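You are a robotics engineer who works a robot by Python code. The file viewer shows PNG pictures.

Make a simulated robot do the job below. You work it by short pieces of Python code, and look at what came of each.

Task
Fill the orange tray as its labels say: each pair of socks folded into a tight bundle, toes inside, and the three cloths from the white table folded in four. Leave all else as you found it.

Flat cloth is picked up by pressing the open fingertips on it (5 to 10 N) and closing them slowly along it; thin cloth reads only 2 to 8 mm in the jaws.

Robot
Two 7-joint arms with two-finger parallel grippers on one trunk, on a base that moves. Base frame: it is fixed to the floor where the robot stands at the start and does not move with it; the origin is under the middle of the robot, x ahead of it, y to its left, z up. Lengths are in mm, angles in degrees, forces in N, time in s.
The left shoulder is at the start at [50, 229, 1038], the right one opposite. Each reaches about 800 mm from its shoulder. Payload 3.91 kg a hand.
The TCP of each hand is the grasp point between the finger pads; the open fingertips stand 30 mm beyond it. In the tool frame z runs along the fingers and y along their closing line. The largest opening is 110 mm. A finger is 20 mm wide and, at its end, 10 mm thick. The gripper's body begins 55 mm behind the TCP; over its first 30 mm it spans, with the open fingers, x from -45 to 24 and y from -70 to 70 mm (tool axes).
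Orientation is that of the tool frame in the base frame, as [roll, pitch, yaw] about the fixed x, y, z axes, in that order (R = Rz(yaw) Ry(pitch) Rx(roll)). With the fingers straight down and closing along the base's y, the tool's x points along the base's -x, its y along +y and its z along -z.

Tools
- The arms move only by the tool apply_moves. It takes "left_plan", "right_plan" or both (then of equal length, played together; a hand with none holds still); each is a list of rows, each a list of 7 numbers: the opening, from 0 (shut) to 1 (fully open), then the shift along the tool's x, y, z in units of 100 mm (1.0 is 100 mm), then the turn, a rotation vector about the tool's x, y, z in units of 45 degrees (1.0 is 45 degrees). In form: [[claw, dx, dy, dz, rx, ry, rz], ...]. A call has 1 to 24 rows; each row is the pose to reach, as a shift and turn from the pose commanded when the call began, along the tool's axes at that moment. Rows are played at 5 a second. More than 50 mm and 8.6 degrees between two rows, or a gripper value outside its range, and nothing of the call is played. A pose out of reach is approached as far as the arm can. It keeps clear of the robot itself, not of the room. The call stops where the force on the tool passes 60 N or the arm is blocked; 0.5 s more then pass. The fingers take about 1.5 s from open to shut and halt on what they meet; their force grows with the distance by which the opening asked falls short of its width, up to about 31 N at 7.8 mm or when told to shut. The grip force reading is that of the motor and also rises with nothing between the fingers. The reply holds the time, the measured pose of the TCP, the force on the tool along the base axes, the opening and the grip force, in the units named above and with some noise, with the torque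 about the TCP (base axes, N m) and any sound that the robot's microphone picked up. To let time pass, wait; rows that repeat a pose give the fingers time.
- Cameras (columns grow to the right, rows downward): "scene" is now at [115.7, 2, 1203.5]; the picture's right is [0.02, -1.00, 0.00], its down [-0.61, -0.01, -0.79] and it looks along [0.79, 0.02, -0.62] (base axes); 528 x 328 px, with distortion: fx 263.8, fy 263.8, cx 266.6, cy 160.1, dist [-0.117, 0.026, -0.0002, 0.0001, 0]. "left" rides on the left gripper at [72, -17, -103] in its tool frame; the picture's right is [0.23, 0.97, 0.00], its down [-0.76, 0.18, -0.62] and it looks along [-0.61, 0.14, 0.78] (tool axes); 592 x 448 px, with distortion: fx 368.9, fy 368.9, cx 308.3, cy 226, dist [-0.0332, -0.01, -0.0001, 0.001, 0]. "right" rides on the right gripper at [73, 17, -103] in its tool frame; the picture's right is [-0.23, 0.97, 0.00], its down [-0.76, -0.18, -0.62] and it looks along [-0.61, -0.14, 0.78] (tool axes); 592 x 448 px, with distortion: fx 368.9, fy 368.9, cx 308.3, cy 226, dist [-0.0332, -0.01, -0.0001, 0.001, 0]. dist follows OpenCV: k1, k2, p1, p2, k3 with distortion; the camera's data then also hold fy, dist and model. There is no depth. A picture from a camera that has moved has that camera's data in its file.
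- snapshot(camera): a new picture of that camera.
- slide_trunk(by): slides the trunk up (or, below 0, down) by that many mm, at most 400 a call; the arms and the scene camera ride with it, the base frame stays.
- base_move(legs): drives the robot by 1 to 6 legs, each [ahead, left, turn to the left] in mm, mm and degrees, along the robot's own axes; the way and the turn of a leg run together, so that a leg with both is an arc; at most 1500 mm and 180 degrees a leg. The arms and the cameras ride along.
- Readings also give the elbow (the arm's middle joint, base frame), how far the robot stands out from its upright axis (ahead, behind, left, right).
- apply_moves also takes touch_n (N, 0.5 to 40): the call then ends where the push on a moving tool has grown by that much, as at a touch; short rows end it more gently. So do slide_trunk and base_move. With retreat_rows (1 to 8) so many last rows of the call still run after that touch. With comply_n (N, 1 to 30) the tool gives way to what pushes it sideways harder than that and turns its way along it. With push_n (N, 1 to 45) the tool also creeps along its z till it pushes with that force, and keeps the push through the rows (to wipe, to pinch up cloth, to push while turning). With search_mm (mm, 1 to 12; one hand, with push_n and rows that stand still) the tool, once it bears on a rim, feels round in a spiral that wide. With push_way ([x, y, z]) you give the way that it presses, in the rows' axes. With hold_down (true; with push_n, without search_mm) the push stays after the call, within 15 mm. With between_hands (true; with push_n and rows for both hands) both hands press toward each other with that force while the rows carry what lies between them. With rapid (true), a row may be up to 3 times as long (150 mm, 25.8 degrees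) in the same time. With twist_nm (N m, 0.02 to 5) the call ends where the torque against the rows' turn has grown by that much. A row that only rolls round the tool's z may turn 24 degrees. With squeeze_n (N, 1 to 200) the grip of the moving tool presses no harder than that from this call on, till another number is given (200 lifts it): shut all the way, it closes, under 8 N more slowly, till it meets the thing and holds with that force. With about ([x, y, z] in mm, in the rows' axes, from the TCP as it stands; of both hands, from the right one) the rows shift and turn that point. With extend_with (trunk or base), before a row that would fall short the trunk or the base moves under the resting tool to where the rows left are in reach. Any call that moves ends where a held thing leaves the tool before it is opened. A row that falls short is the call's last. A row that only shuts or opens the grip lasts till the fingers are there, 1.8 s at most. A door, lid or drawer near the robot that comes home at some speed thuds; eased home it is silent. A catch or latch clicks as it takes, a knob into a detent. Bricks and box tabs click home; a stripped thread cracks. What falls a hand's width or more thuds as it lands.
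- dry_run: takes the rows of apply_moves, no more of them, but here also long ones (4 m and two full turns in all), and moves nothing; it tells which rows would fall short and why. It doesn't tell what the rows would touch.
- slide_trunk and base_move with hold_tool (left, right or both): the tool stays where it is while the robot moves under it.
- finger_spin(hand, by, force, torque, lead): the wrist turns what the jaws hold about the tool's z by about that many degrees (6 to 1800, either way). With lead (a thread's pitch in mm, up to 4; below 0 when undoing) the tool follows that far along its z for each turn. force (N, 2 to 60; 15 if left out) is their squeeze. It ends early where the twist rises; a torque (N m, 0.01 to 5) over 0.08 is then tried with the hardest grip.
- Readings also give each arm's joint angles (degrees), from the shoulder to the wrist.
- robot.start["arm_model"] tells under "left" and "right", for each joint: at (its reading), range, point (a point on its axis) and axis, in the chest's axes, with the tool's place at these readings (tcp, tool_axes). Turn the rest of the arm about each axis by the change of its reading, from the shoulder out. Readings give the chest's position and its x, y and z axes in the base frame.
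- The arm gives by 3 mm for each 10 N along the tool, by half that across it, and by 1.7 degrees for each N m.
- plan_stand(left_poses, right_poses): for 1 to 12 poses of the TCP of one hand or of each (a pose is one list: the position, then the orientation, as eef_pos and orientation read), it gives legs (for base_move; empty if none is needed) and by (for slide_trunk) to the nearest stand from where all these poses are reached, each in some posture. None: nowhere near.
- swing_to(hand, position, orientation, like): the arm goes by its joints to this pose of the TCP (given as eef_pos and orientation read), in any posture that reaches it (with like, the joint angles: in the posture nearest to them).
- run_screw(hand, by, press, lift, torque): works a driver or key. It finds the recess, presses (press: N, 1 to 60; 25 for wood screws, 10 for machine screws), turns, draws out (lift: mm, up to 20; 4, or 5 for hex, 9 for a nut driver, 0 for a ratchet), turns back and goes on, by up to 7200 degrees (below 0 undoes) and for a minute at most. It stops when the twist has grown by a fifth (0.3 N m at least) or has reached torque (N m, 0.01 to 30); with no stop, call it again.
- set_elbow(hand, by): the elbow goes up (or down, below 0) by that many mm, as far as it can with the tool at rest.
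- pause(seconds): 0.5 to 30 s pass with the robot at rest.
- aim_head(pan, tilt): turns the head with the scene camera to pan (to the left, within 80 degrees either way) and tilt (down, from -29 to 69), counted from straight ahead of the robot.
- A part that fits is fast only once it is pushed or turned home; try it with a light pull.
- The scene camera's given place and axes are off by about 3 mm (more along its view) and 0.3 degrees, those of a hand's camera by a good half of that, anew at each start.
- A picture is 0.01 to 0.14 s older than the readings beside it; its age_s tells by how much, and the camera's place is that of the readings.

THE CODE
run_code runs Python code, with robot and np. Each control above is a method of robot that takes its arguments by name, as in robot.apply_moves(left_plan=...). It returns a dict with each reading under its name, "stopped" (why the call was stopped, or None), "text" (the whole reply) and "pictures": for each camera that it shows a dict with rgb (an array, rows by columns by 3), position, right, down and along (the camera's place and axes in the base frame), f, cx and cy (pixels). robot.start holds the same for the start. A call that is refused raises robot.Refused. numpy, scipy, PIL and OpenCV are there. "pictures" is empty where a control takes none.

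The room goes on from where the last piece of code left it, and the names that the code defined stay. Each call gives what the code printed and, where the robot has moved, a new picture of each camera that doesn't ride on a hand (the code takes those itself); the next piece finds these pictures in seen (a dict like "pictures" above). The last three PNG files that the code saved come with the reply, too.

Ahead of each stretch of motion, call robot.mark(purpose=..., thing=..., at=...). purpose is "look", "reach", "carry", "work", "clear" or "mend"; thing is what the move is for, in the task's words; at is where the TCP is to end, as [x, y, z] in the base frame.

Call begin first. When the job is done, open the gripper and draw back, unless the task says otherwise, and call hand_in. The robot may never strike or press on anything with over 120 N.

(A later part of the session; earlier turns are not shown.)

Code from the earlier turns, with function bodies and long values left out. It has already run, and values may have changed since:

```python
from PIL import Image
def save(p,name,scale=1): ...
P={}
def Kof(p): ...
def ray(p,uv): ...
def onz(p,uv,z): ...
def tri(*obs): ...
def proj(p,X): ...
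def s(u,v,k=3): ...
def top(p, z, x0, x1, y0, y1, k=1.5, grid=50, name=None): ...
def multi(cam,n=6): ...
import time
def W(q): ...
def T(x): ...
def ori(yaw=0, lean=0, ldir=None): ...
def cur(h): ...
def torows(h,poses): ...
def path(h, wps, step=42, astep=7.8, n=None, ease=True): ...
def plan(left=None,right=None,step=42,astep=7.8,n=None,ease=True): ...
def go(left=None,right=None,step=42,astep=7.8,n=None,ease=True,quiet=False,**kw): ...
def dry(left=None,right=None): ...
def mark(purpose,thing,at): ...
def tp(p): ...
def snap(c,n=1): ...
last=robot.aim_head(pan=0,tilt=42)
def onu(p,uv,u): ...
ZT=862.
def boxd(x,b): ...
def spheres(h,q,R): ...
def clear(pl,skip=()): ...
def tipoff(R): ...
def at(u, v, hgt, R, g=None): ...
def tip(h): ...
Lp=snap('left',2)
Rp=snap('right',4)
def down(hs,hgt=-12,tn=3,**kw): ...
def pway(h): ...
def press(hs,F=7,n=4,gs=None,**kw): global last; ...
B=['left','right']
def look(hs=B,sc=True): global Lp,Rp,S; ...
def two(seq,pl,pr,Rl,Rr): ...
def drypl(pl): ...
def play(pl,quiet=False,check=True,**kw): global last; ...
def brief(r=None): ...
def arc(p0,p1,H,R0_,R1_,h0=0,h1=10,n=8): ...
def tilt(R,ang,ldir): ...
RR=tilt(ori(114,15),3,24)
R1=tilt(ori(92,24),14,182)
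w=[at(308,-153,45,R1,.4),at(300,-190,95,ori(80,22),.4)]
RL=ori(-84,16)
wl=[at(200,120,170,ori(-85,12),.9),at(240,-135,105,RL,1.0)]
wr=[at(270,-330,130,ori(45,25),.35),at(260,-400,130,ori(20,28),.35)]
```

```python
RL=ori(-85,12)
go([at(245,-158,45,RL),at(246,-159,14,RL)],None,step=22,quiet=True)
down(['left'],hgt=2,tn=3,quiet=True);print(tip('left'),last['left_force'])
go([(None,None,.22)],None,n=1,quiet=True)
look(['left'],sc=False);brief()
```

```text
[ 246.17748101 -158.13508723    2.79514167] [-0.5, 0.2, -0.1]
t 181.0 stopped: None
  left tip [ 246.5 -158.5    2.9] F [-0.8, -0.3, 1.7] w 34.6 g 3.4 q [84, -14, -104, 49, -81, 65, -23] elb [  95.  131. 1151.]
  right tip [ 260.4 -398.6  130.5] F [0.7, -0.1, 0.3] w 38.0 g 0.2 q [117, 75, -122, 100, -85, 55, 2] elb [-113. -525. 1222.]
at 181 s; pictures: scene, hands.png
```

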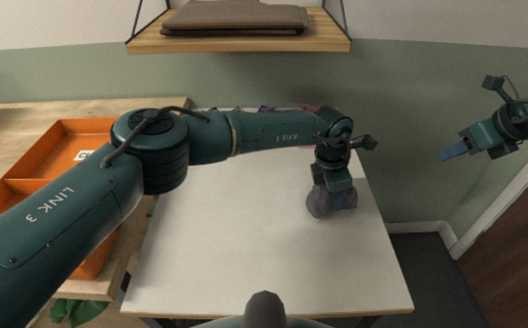

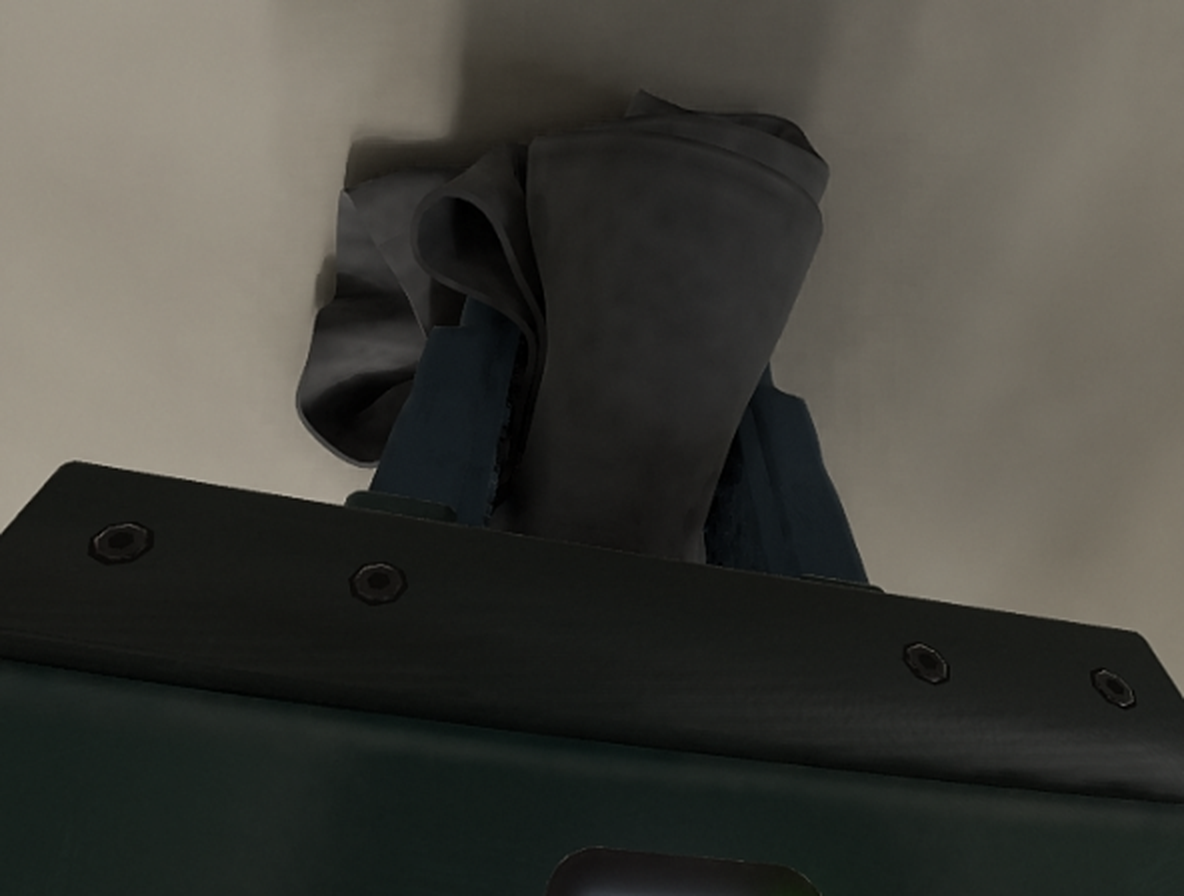

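```python
S0=tp(P['scene'])
print('crate',onz(S0,s(110,232),900).round(),onz(S0,s(0,318),900).round(),'brush',onz(S0,s(208,308),930).round(),onz(S0,s(85,400),900).round())
RL=ori(-90,10)
w=[at(240,-150,70,ori(-85,12)),at(205,80,160,RL),at(150,330,175,RL),at(115,519,150,RL)]
print(clear(plan(w,None)))
mark('carry','grey bundle to the GREY SOCKS compartment',at(150,520,50,RL)[0])
go(w,None,step=40)
look(['left'])
top(Lp,960,0,280,400,650,k=3,grid=20,name='top.png');
```

```text
crate [597. 945. 900.] [351. 942. 900.] brush [228. 677. 930.] [146. 760. 900.]
{}
t 185.8 stopped: None
  left tip [113.7 518.7 149.9] F [-0.2, -0.1, -0.9] w 26.2 g 5.7 q [102, 92, -94, 93, -80, 98, -87] elb [-183.  539. 1188.]
  right tip [ 260.6 -398.6  130.3] F [0.8, -0.3, 0.3] w 38.0 g 0.0 q [117, 75, -122, 100, -85, 56, 2] elb [-114. -525. 1221.]
at 186 s; pictures: scene, hands.png, scene.png, top.png
```

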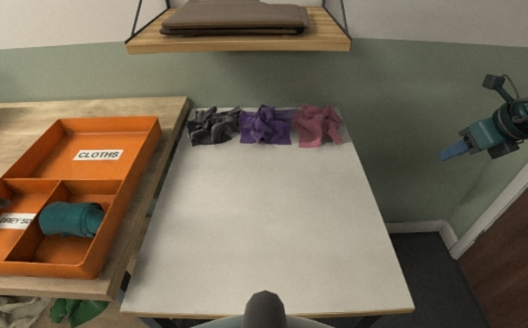

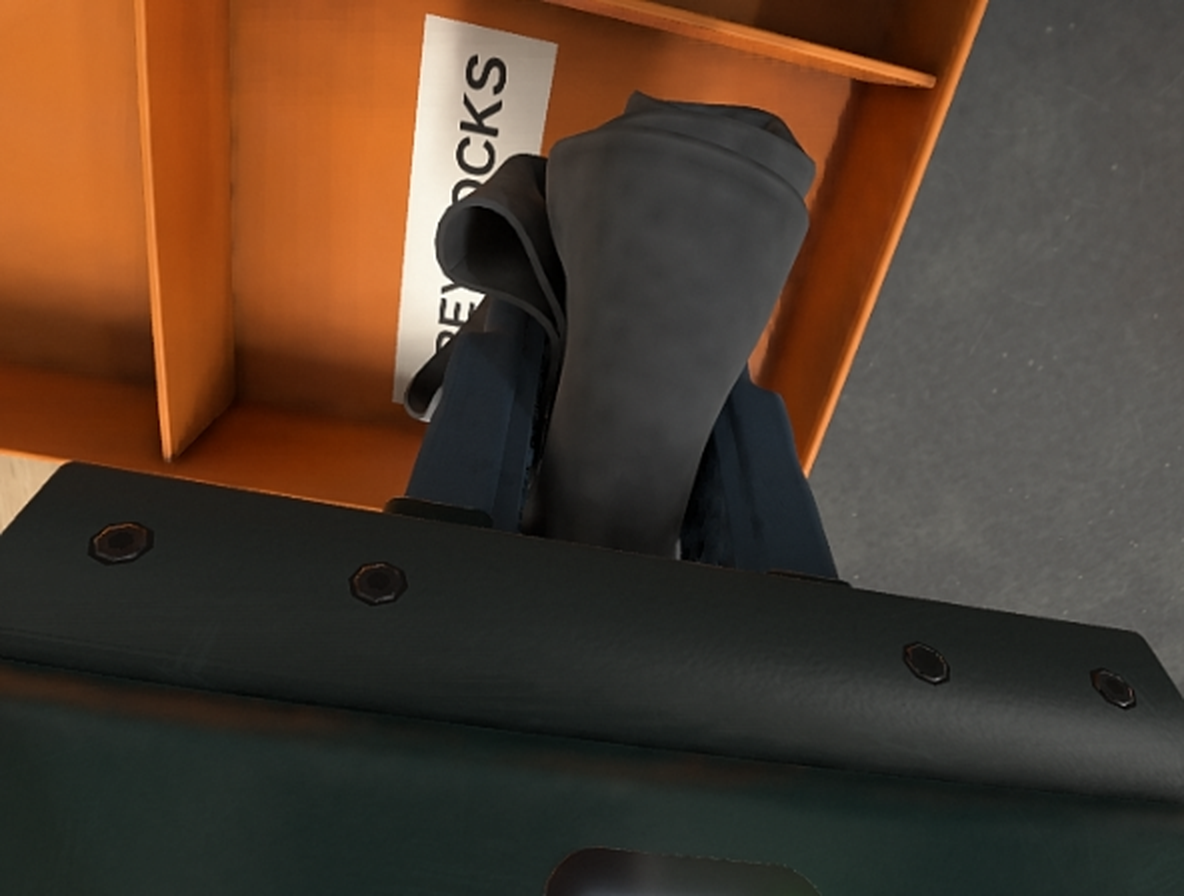

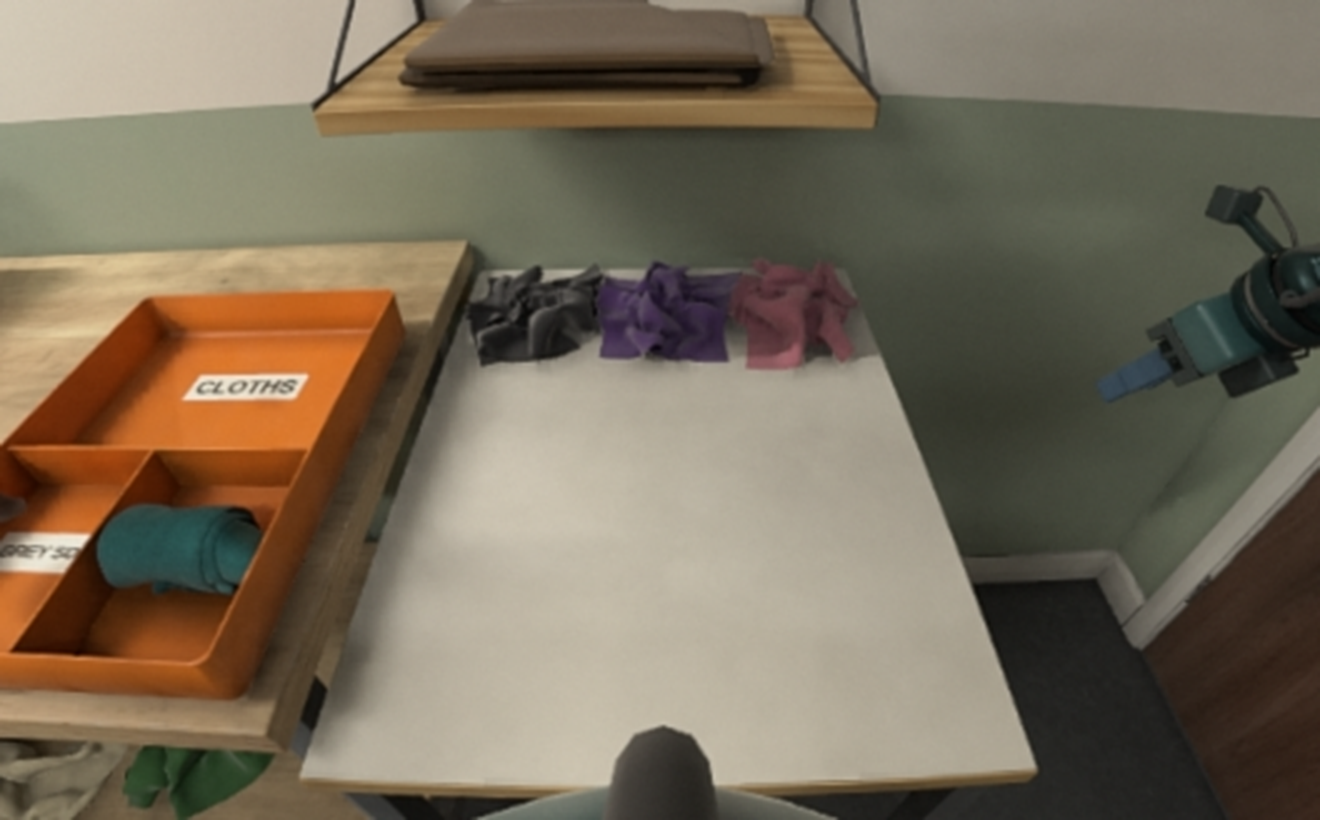

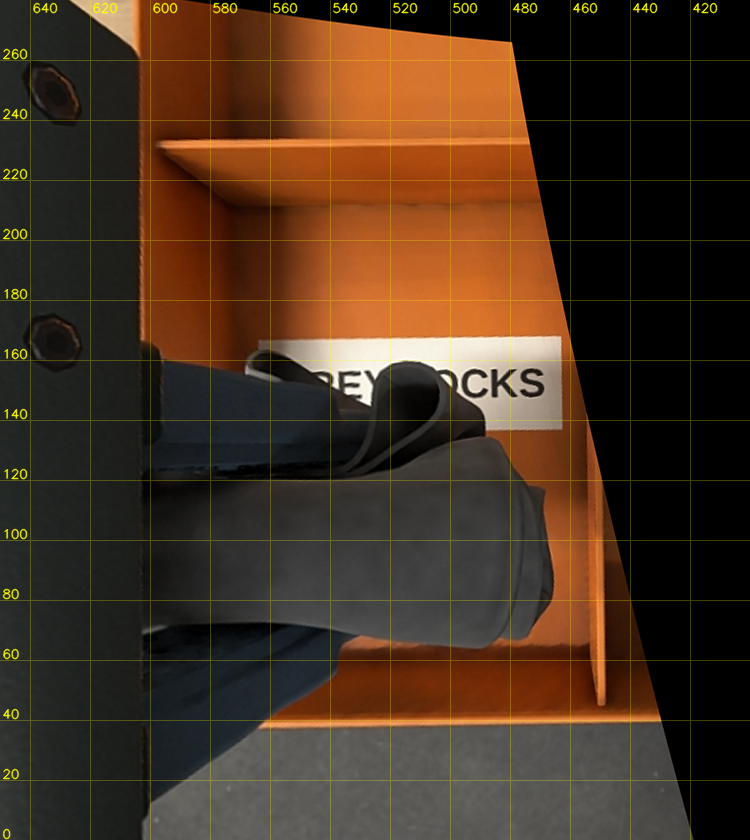

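```python
go([at(112,520,88,RL),at(138,520,64,RL),at(164,520,54,RL)],None,step=16,quiet=True)
go([at(168,520,46,RL)],None,step=5,touch_n=3)
mark('clear','grey bundle',at(168,520,150,RL)[0])
go([(None,None,.58)],None,n=1,quiet=True)
go([at(165,520,115,RL,.64),at(150,470,190,ori(-85,10),.6)],None,step=30)
look(['left'],sc=False)
top(Lp,930,20,260,400,620,k=4,grid=20,name='top.png');
```

```text
t 189.6 stopped: stopped in row 2 (left hand): the force on the tool changed by as much as was asked; the commanded pose now lies on the row's line, as far along as the tool got
  left tip [167.1 519.4  49.6] F [-1.0, 0.1, 1.9] w 26.2 g 5.6 q [96, 81, -108, 81, -77, 78, -92] elb [-127.  531. 1190.]
  right tip [ 260.3 -398.8  130.3] F [1.0, -0.2, 0.2] w 38.0 g 0.1 q [118, 75, -123, 100, -85, 55, 2] elb [-113. -525. 1224.]
t 196.7 stopped: None
  left tip [149.7 470.5 189.9] F [-0.3, 0.2, -0.5] w 67.6 g 0.1 q [108, 84, -95, 94, -78, 100, -73] elb [-145.  535. 1203.]
  right tip [ 260.5 -398.7  130.4] F [0.7, -0.1, 0.1] w 38.0 g 0.1 q [118, 75, -123, 100, -85, 55, 2] elb [-113. -525. 1224.]
at 197 s; pictures: scene, hands.png, top.png
```

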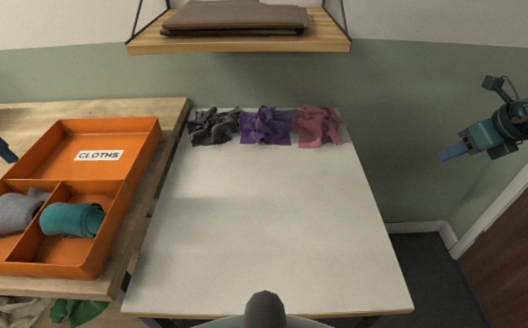

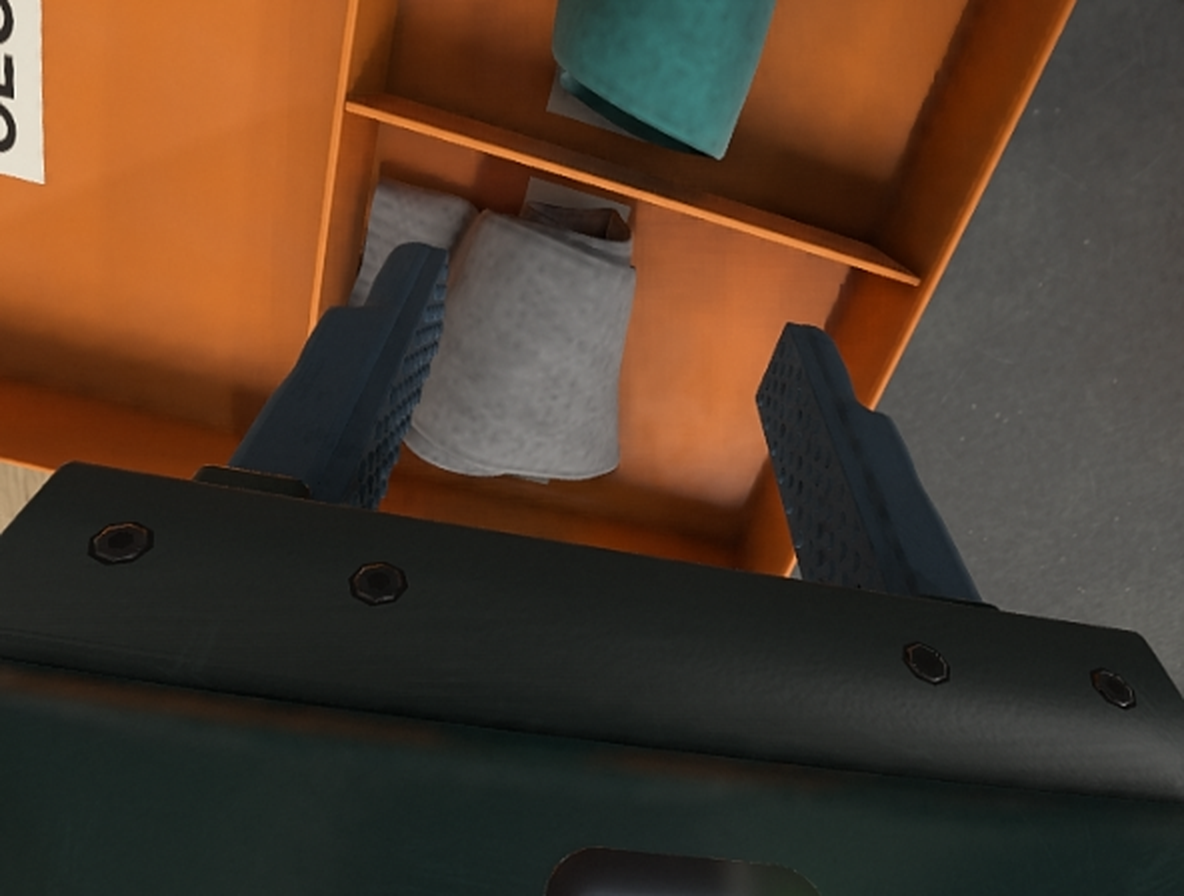

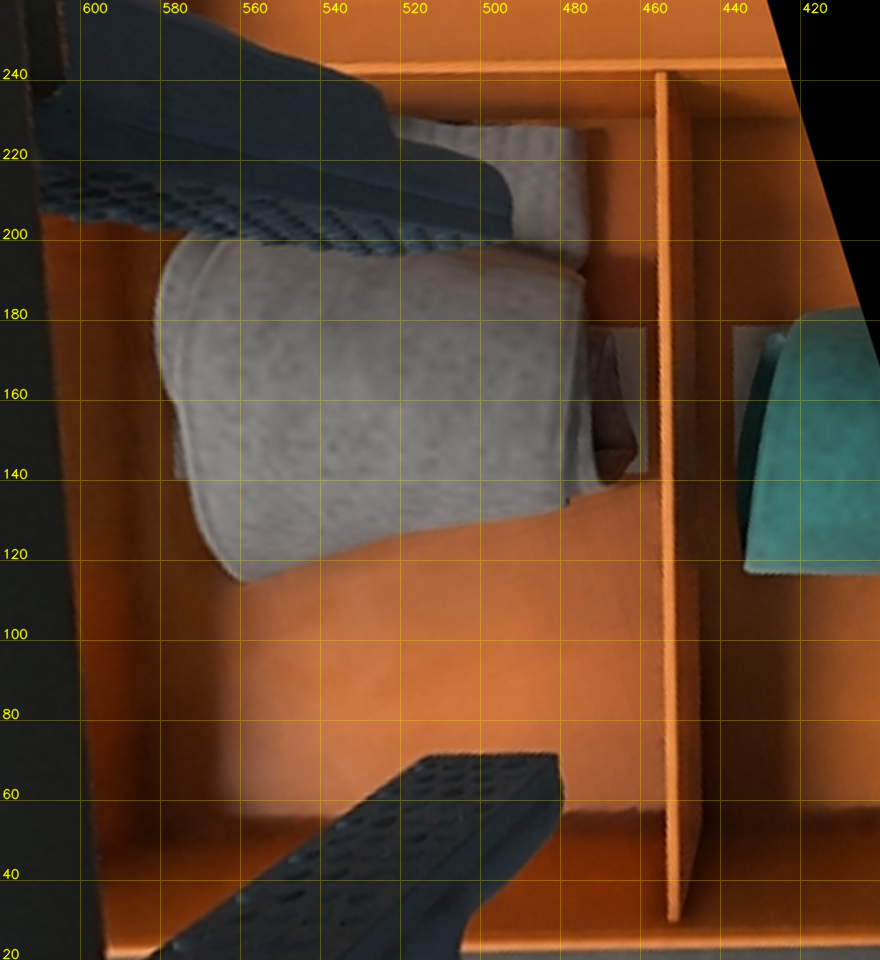

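```python
S=snap('scene',8)
Image.fromarray(S['rgb'][95:160,175:355]).resize((1620,585),Image.LANCZOS).save('crop.png')
RL=ori(-25,45);RR=ori(25,45)
wl=[at(260,270,170,ori(-50,30),.4),at(400,110,100,RL,.3),at(470,85,85,RL,.3)]
wr=[at(380,-170,100,RR,.3),at(470,-85,85,RR,.3)]
print(clear(plan(wl,wr)));print(drypl(plan(wl,wr)))
dry(wl+[at(492,60,0,RL)],wr+[at(488,-60,0,RR)])
```

```text
{'l:shelf': (23, 10), 'r:shelf': (28, 13)}
every row is in reach
Traceback (most recent call last):
  File "code53", line 8, in <module>
    dry(wl+[at(492,60,0,RL)],wr+[at(488,-60,0,RR)])
    ~~~^^^^^^^^^^^^^^^^^^^^^^^^^^^^^^^^^^^^^^^^^^^^
  File "code5", line 71, in dry
    print(robot.dry_run(**a)['text'])
          ~~~~~~~~~~~~~^^^^^
Refused: give rows for one hand, or as many for the one as for the other
at 197 s; pictures: scene, crop.png
```

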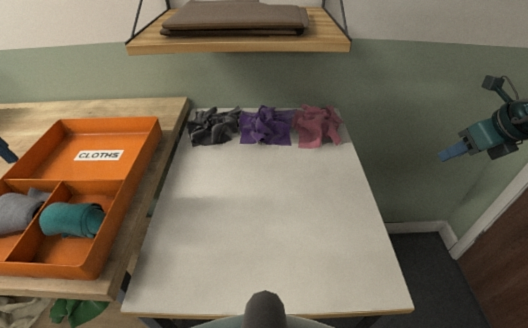

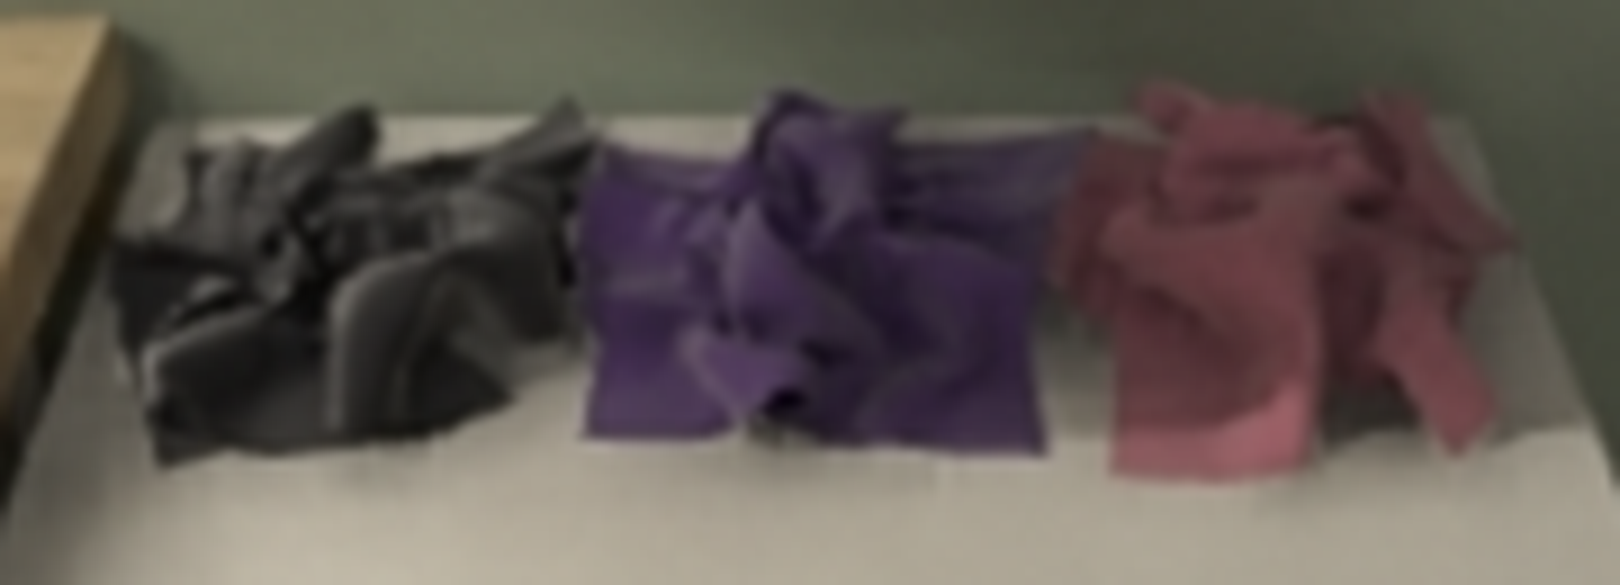

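```python
wl=[at(250,270,160,ori(-50,30),.4),at(385,115,80,RL,.3),at(470,88,65,RL,.3)]
wr=[at(320,-270,100,ori(22,38),.3),at(390,-150,75,RR,.3),at(470,-88,65,RR,.3)]
print(clear(plan(wl,wr)))
dry(wl+[at(492,60,0,RL)],wr+[at(488,-60,0,RR)])
mark('reach','near corners of the purple cloth',at(490,60,0,RL)[0])
go(wl,wr,squeeze_n=200)
look(sc=False)
a=top(Lp,864,420,700,-130,270,k=2.2,grid=20);b=top(Rp,864,420,700,-270,130,k=2.2,grid=20)
Image.fromarray(np.hstack([a,b])).save('top.png')
```

```text
{'l:shelf': (43, 13), 'l:tray': (63, 9), 'r:shelf': (43, 13)}
every row is in reach
t 200.5 stopped: None
  left tip [470.6  89.6  63.3] F [-0.4, -0.2, -0.7] w 32.7 g 0.1 q [84, 22, -101, 60, -106, 33, 26] elb [  97.  321. 1160.]
  right tip [470.5 -87.5  65.2] F [1.2, -0.4, 0.2] w 35.0 g 0.1 q [90, 18, -114, 58, -97, 27, 27] elb [  99. -310. 1187.]
at 201 s; pictures: scene, hands.png, top.png
```

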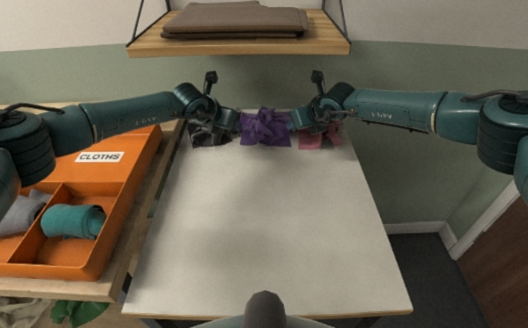

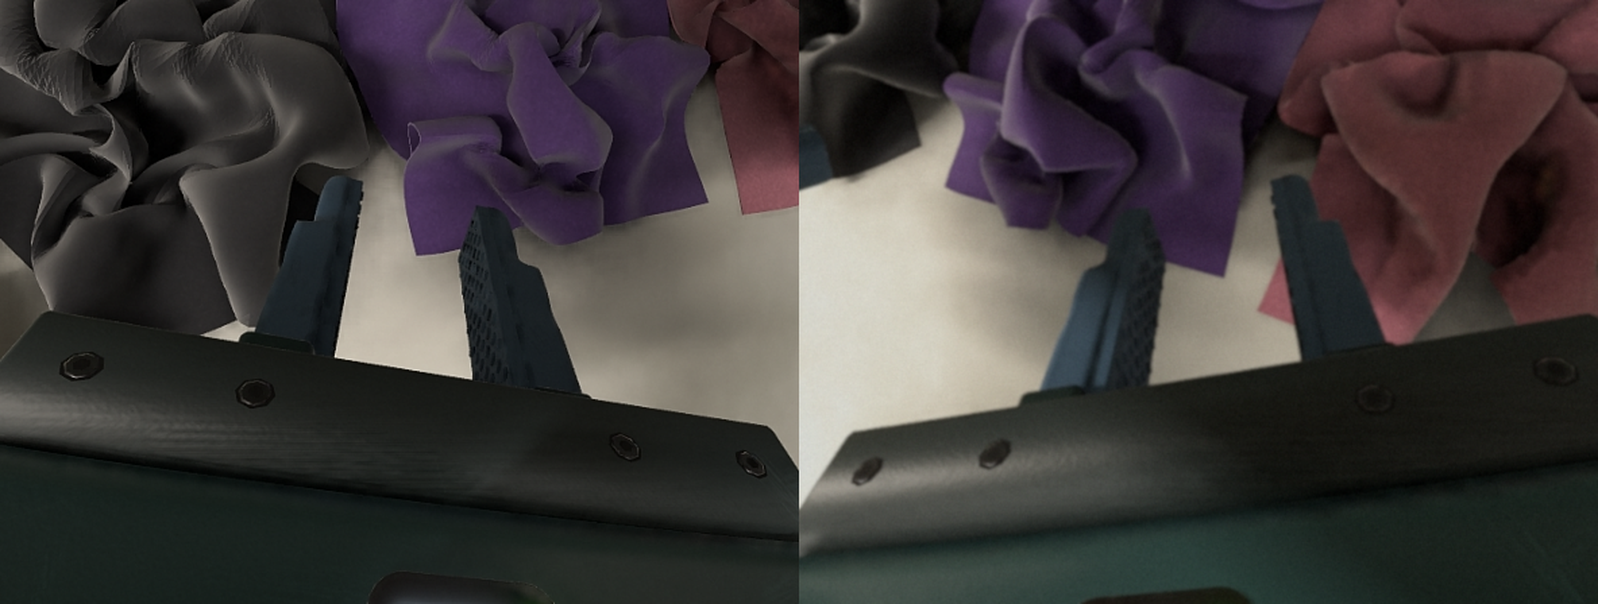

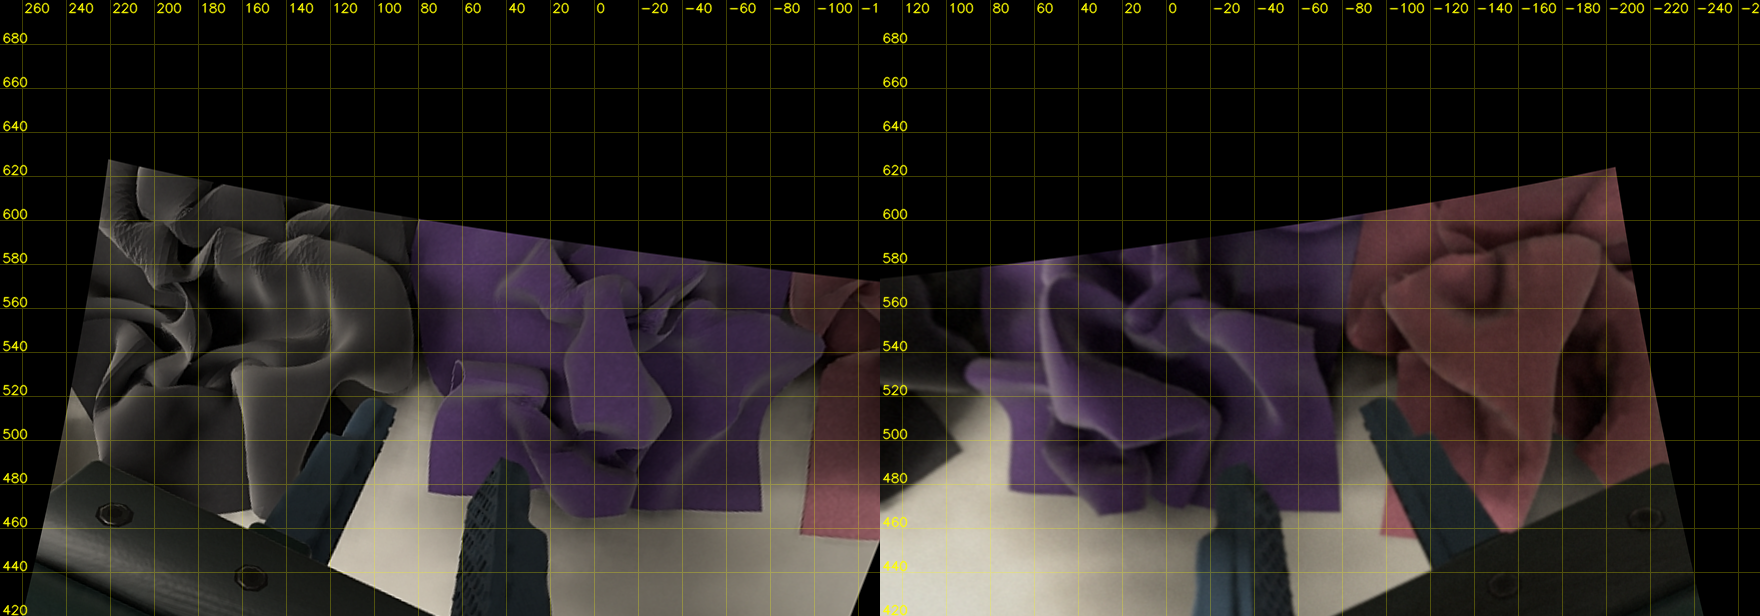

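```python
k=1.35
print(tri((Lp,s(416,256,k)),(Rp,s(946-799.2,187,k))),tri((Lp,s(708,202,k)),(Rp,s(1225-799.2,277,k))))
wl=[at(490,57,14,RL,.26)];wr=[at(483,-59,14,RR,.26)]
print(clear(plan(wl,wr)))
go(wl,wr,quiet=True,step=25)
down(B,quiet=True);print(tip('left'),tip('right'))
press(B,F=7,gs=[1,1,1,1,.5,0,0])
look(sc=False)
```

```text
(array([477.4,  74.4, 859.3]), [0.4, 0.4]) (array([468. , -79.1, 860.8]), [0.0, 0.0])
{'l:shelf': (59, 0), 'l:table': (53, 1), 'r:shelf': (60, 0), 'r:table': (53, 1), 'hands': (24, 1)}
[490.07552529  55.96510611  -0.88820474] [483.27856387 -59.42971064  -0.94257554]
t 206.7 stopped: None
  left tip [490.4  56.   -1.1] F [-1.0, 0.6, 7.0] w 1.9 g 30.7 q [76, 9, -99, 39, -102, 27, 15] elb [ 102.  253. 1114.]
  right tip [483.3 -59.2  -1. ] F [1.0, -0.3, 6.8] w 1.5 g 30.9 q [79, 8, -110, 41, -93, 23, 17] elb [ 102. -256. 1130.]
at 207 s; pictures: scene, hands.png
```

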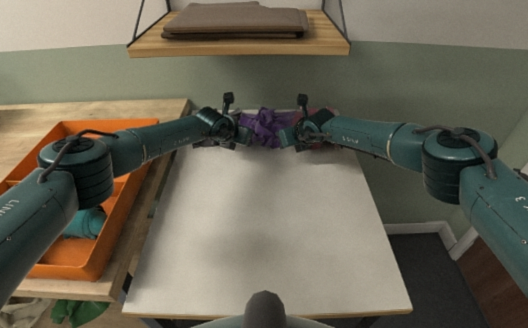

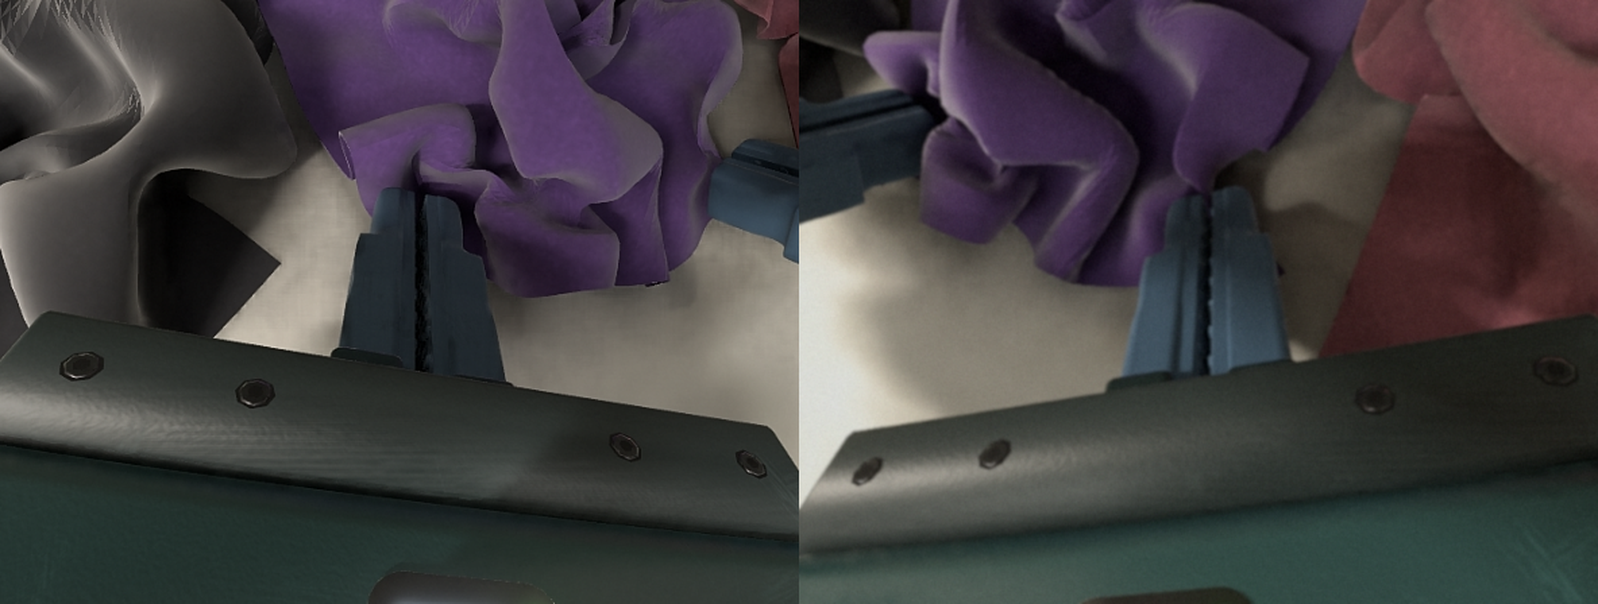

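```python
def sym(seq,vc=0,yaw=25):
    wl=[at(u,vc+hw,h,ori(-yaw,ln)) for u,hw,h,ln in seq]; wr=[at(u,vc-hw,h,ori(yaw,ln)) for u,hw,h,ln in seq]
    return wl,wr
wl,wr=sym([(460,60,50,45),(380,66,85,45),(290,78,150,42),(230,88,300,40)])
print(clear(plan(wl,wr)))
mark('work','lift and spread the purple cloth',wl[-1][0])
go(wl,wr,step=32)
look()
```

```text
{'l:shelf': (48, 3), 'l:table': (53, 0), 'r:shelf': (47, 3), 'r:table': (54, 0), 'hands': (25, 0)}
t 210.1 stopped: None
  left tip [231.6  87.8 297.2] F [-0.3, -0.2, -0.7] w 1.9 g 31.0 q [114, 44, -89, 118, -98, 72, 54] elb [  21.  429. 1288.]
  right tip [230.4 -85.1 295.9] F [1.2, -0.4, 0.1] w 1.5 g 31.6 q [127, 41, -104, 118, -93, 62, 56] elb [  -2. -420. 1338.]
at 211 s; pictures: scene, hands.png, scene.png
```

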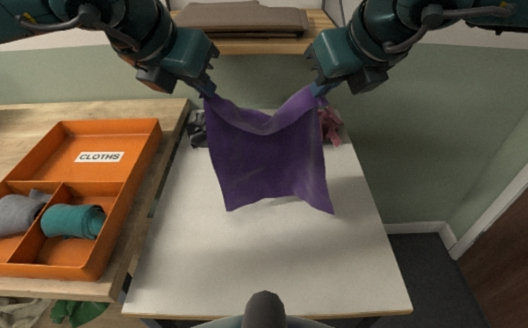

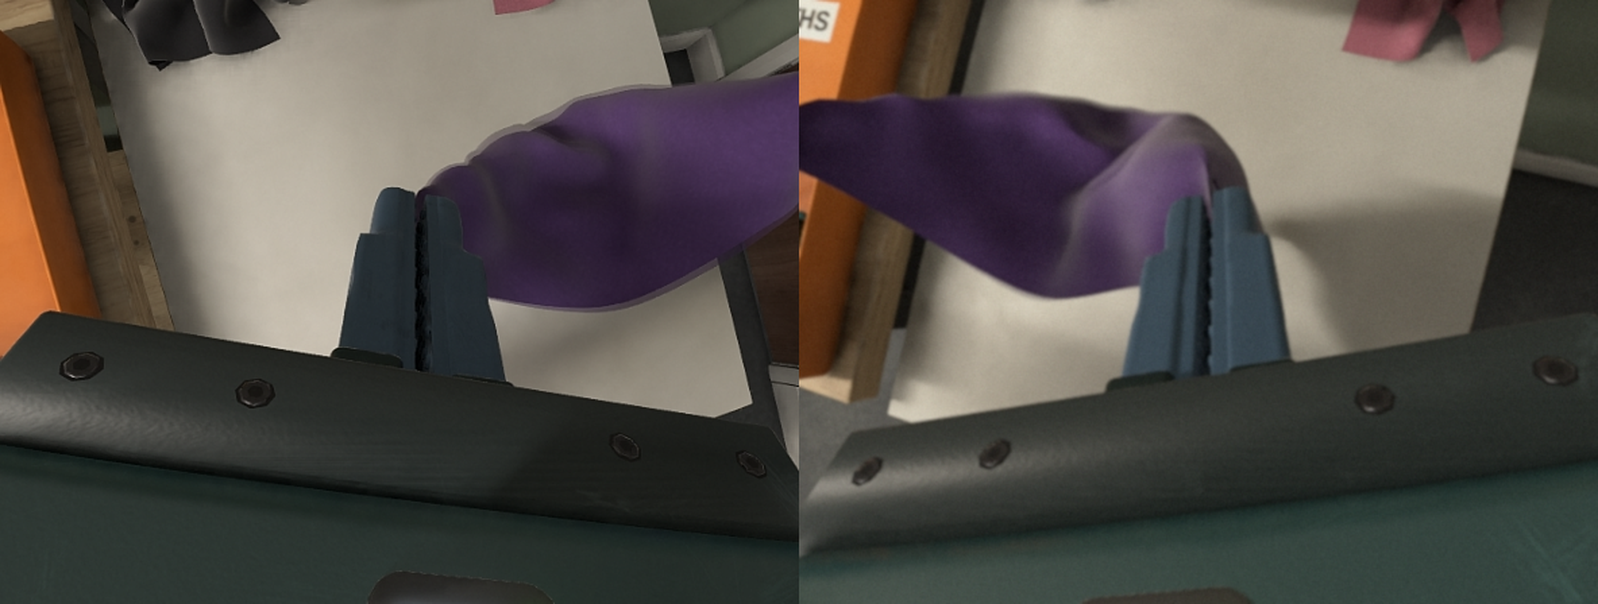

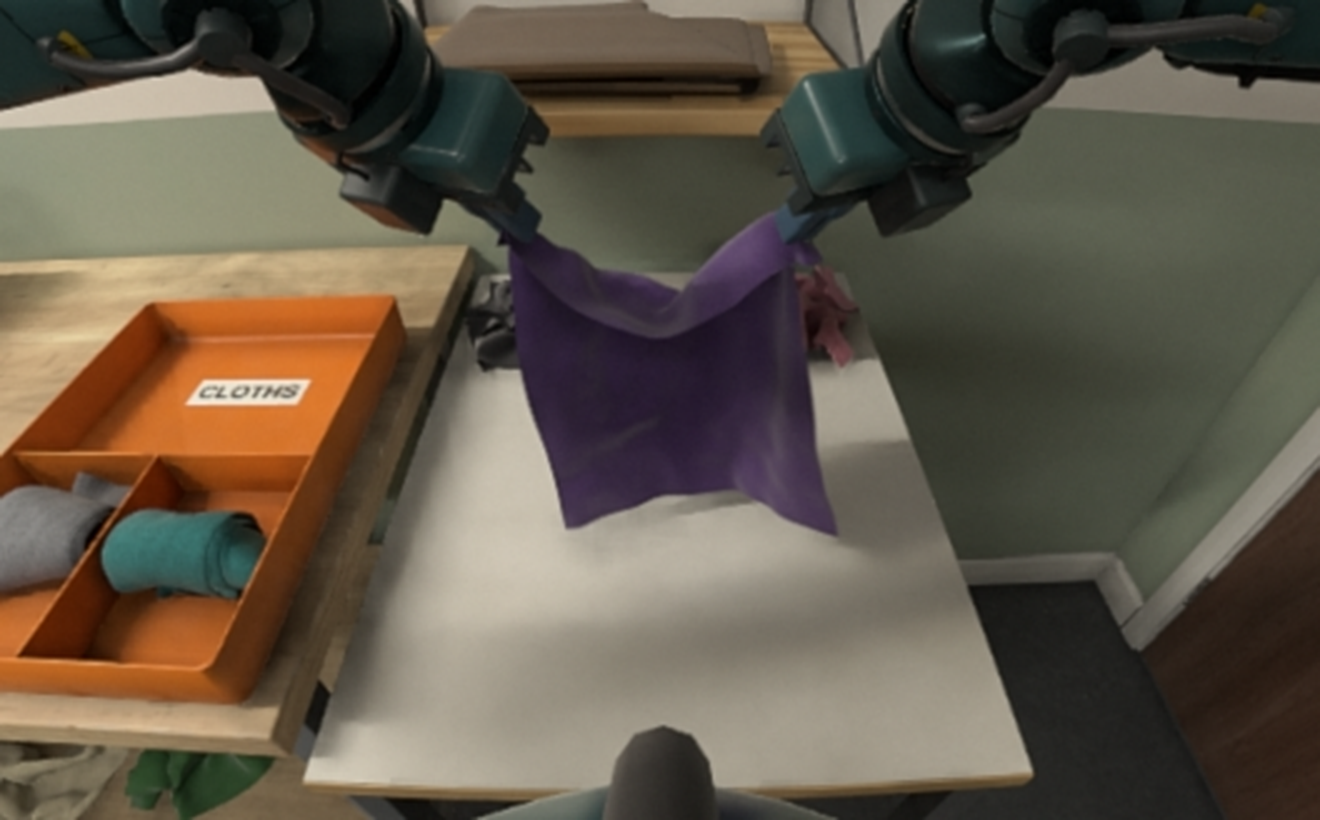

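```python
print(S['position'],last['chest position'],last['chest axes'],last['robot x, y, heading'])
for u in (190,210,230): print(u,[ (onu(S,s(*uv,2.5),u)-[0,0,ZT]).round() for uv in [(567,528),(836,534),(665,494),(660,338)]])
print('top edge mid',tri((S,s(660,338,2.5)),(Lp,s(590,311,1.35)),(Rp,s(1055-799.2,298,1.35))))
```

```text
[-1.36248575e+02 -9.87806173e-01  1.35350000e+03] [406.8, -247.9, 1193.9] [[0.9699, 0.2436, 0.0001], [-0.2436, 0.9699, 0.0], [-0.0001, 0.0, 1.0]] [405.7, -250.7, 14.1]
190 [array([190.,  78.,  60.]), array([ 190., -143.,   49.]), array([190.,  -2., 103.]), array([190.,   1., 250.])]
210 [array([210.,  83.,  34.]), array([ 210., -152.,   22.]), array([210.,  -2.,  79.]), array([210.,   1., 235.])]
230 [array([230.,  88.,   8.]), array([ 230., -160.,   -5.]), array([230.,  -2.,  55.]), array([230.,   1., 221.])]
top edge mid (array([ 1.9300e+02, -7.0000e-01,  1.1019e+03]), [6.7, 7.5, 7.8])
at 211 s; pictures: none, as the robot has not moved
```

```python
wl,wr=sym([(185,107,292,38)])
go(wl,wr,step=14)
look()
```

```text
t 213.7 stopped: None
  left tip [185.8 107.5 291.8] F [0.2, -0.2, -0.5] w 1.9 g 31.0 q [116, 50, -88, 127, -95, 75, 57] elb [  -3.  451. 1289.]
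  right tip [ 185.3 -107.   292.4] F [0.6, 0.1, -0.2] w 1.5 g 31.3 q [129, 48, -103, 127, -91, 65, 58] elb [ -26. -447. 1332.]
at 214 s; pictures: scene, hands.png, scene.png
```

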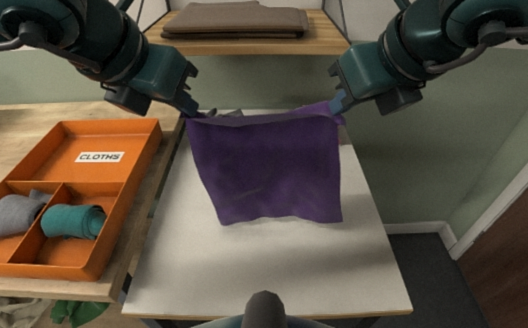

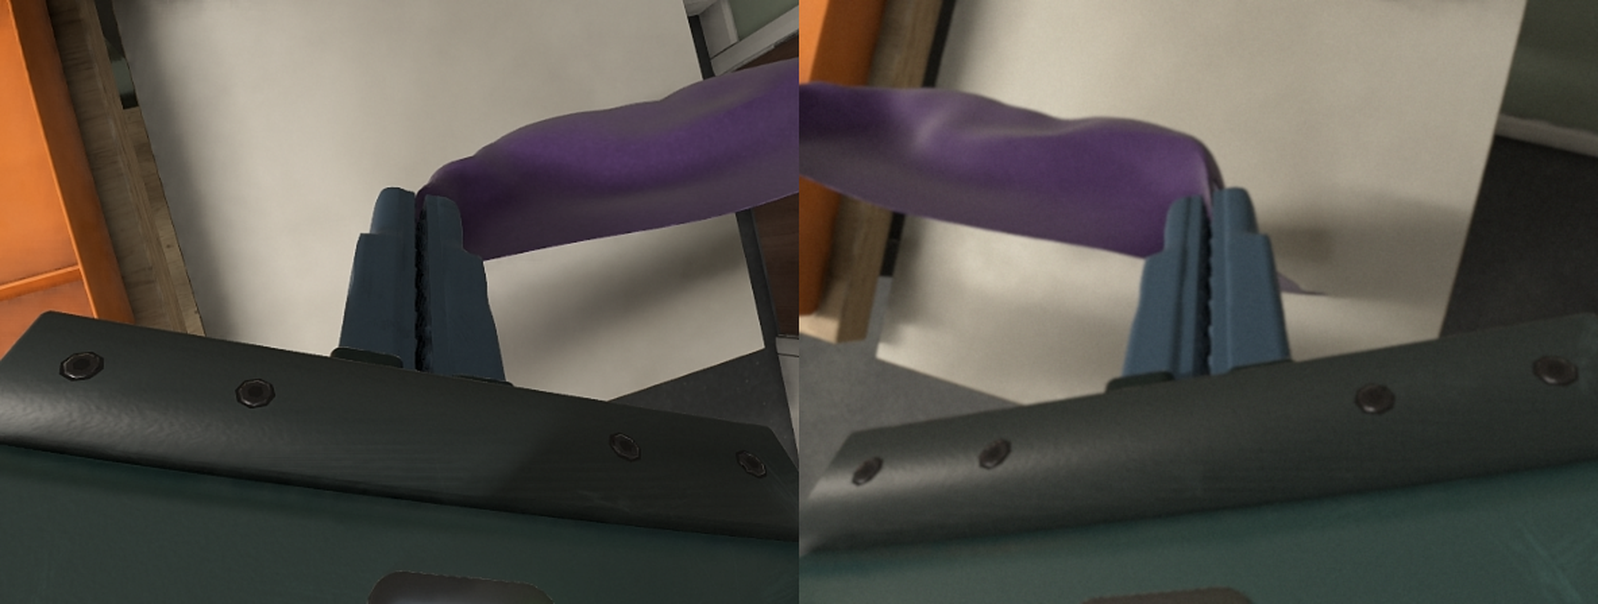

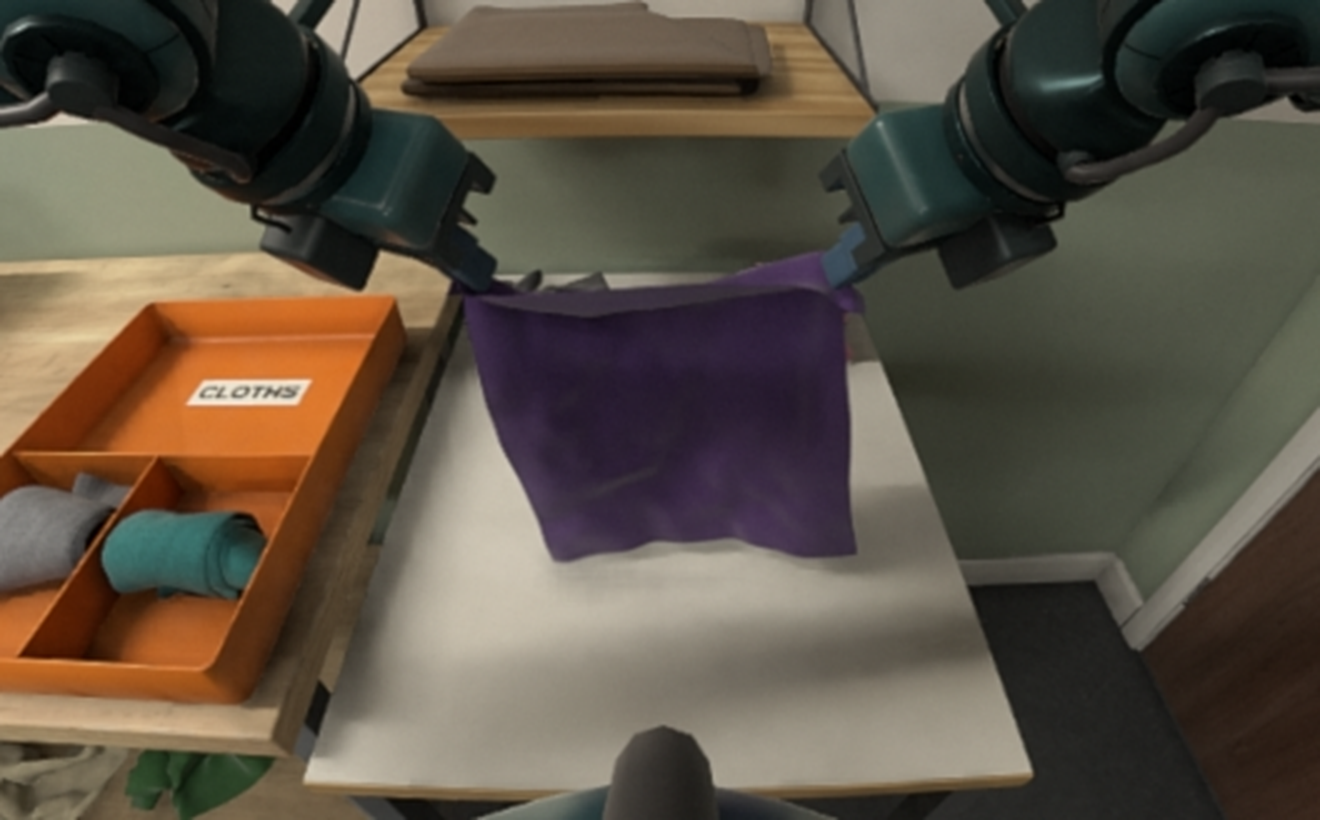

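```python
time.sleep(1.5)
S=snap('scene',8);Rp=snap('right',6);Lp=snap('left',2)
Image.fromarray(S['rgb'][80:240,165:365]).resize((1200,960),Image.LANCZOS).save('crop.png')
def gam(im,g=.6): return (255*(im/255.)**g).astype('u1')
Image.fromarray(np.hstack([gam(Lp['rgb']),gam(Rp['rgb'])])).resize((1600,605),Image.LANCZOS).save('hands.png')
for u in (170,185,200): print(u,[ (onu(S,s(*uv,2.5),u)-[0,0,ZT]).round() for uv in [(556,560),(857,553),(700,540)]])
print(tri((S,s(857,553,2.5)),(Rp,s(1325-799.2,293,1.35))))
```

```text
170 [array([170.,  86.,  45.]), array([ 170., -156.,   51.]), array([170., -29.,  72.])]
185 [array([185.,  91.,  23.]), array([ 185., -164.,   29.]), array([185., -30.,  51.])]
200 [array([200.,  95.,   1.]), array([ 200., -172.,    8.]), array([200., -31.,  30.])]
(array([ 184.8, -162.3,  892.2]), [1.3, 1.3])
at 216 s; pictures: crop.png, hands.png
```

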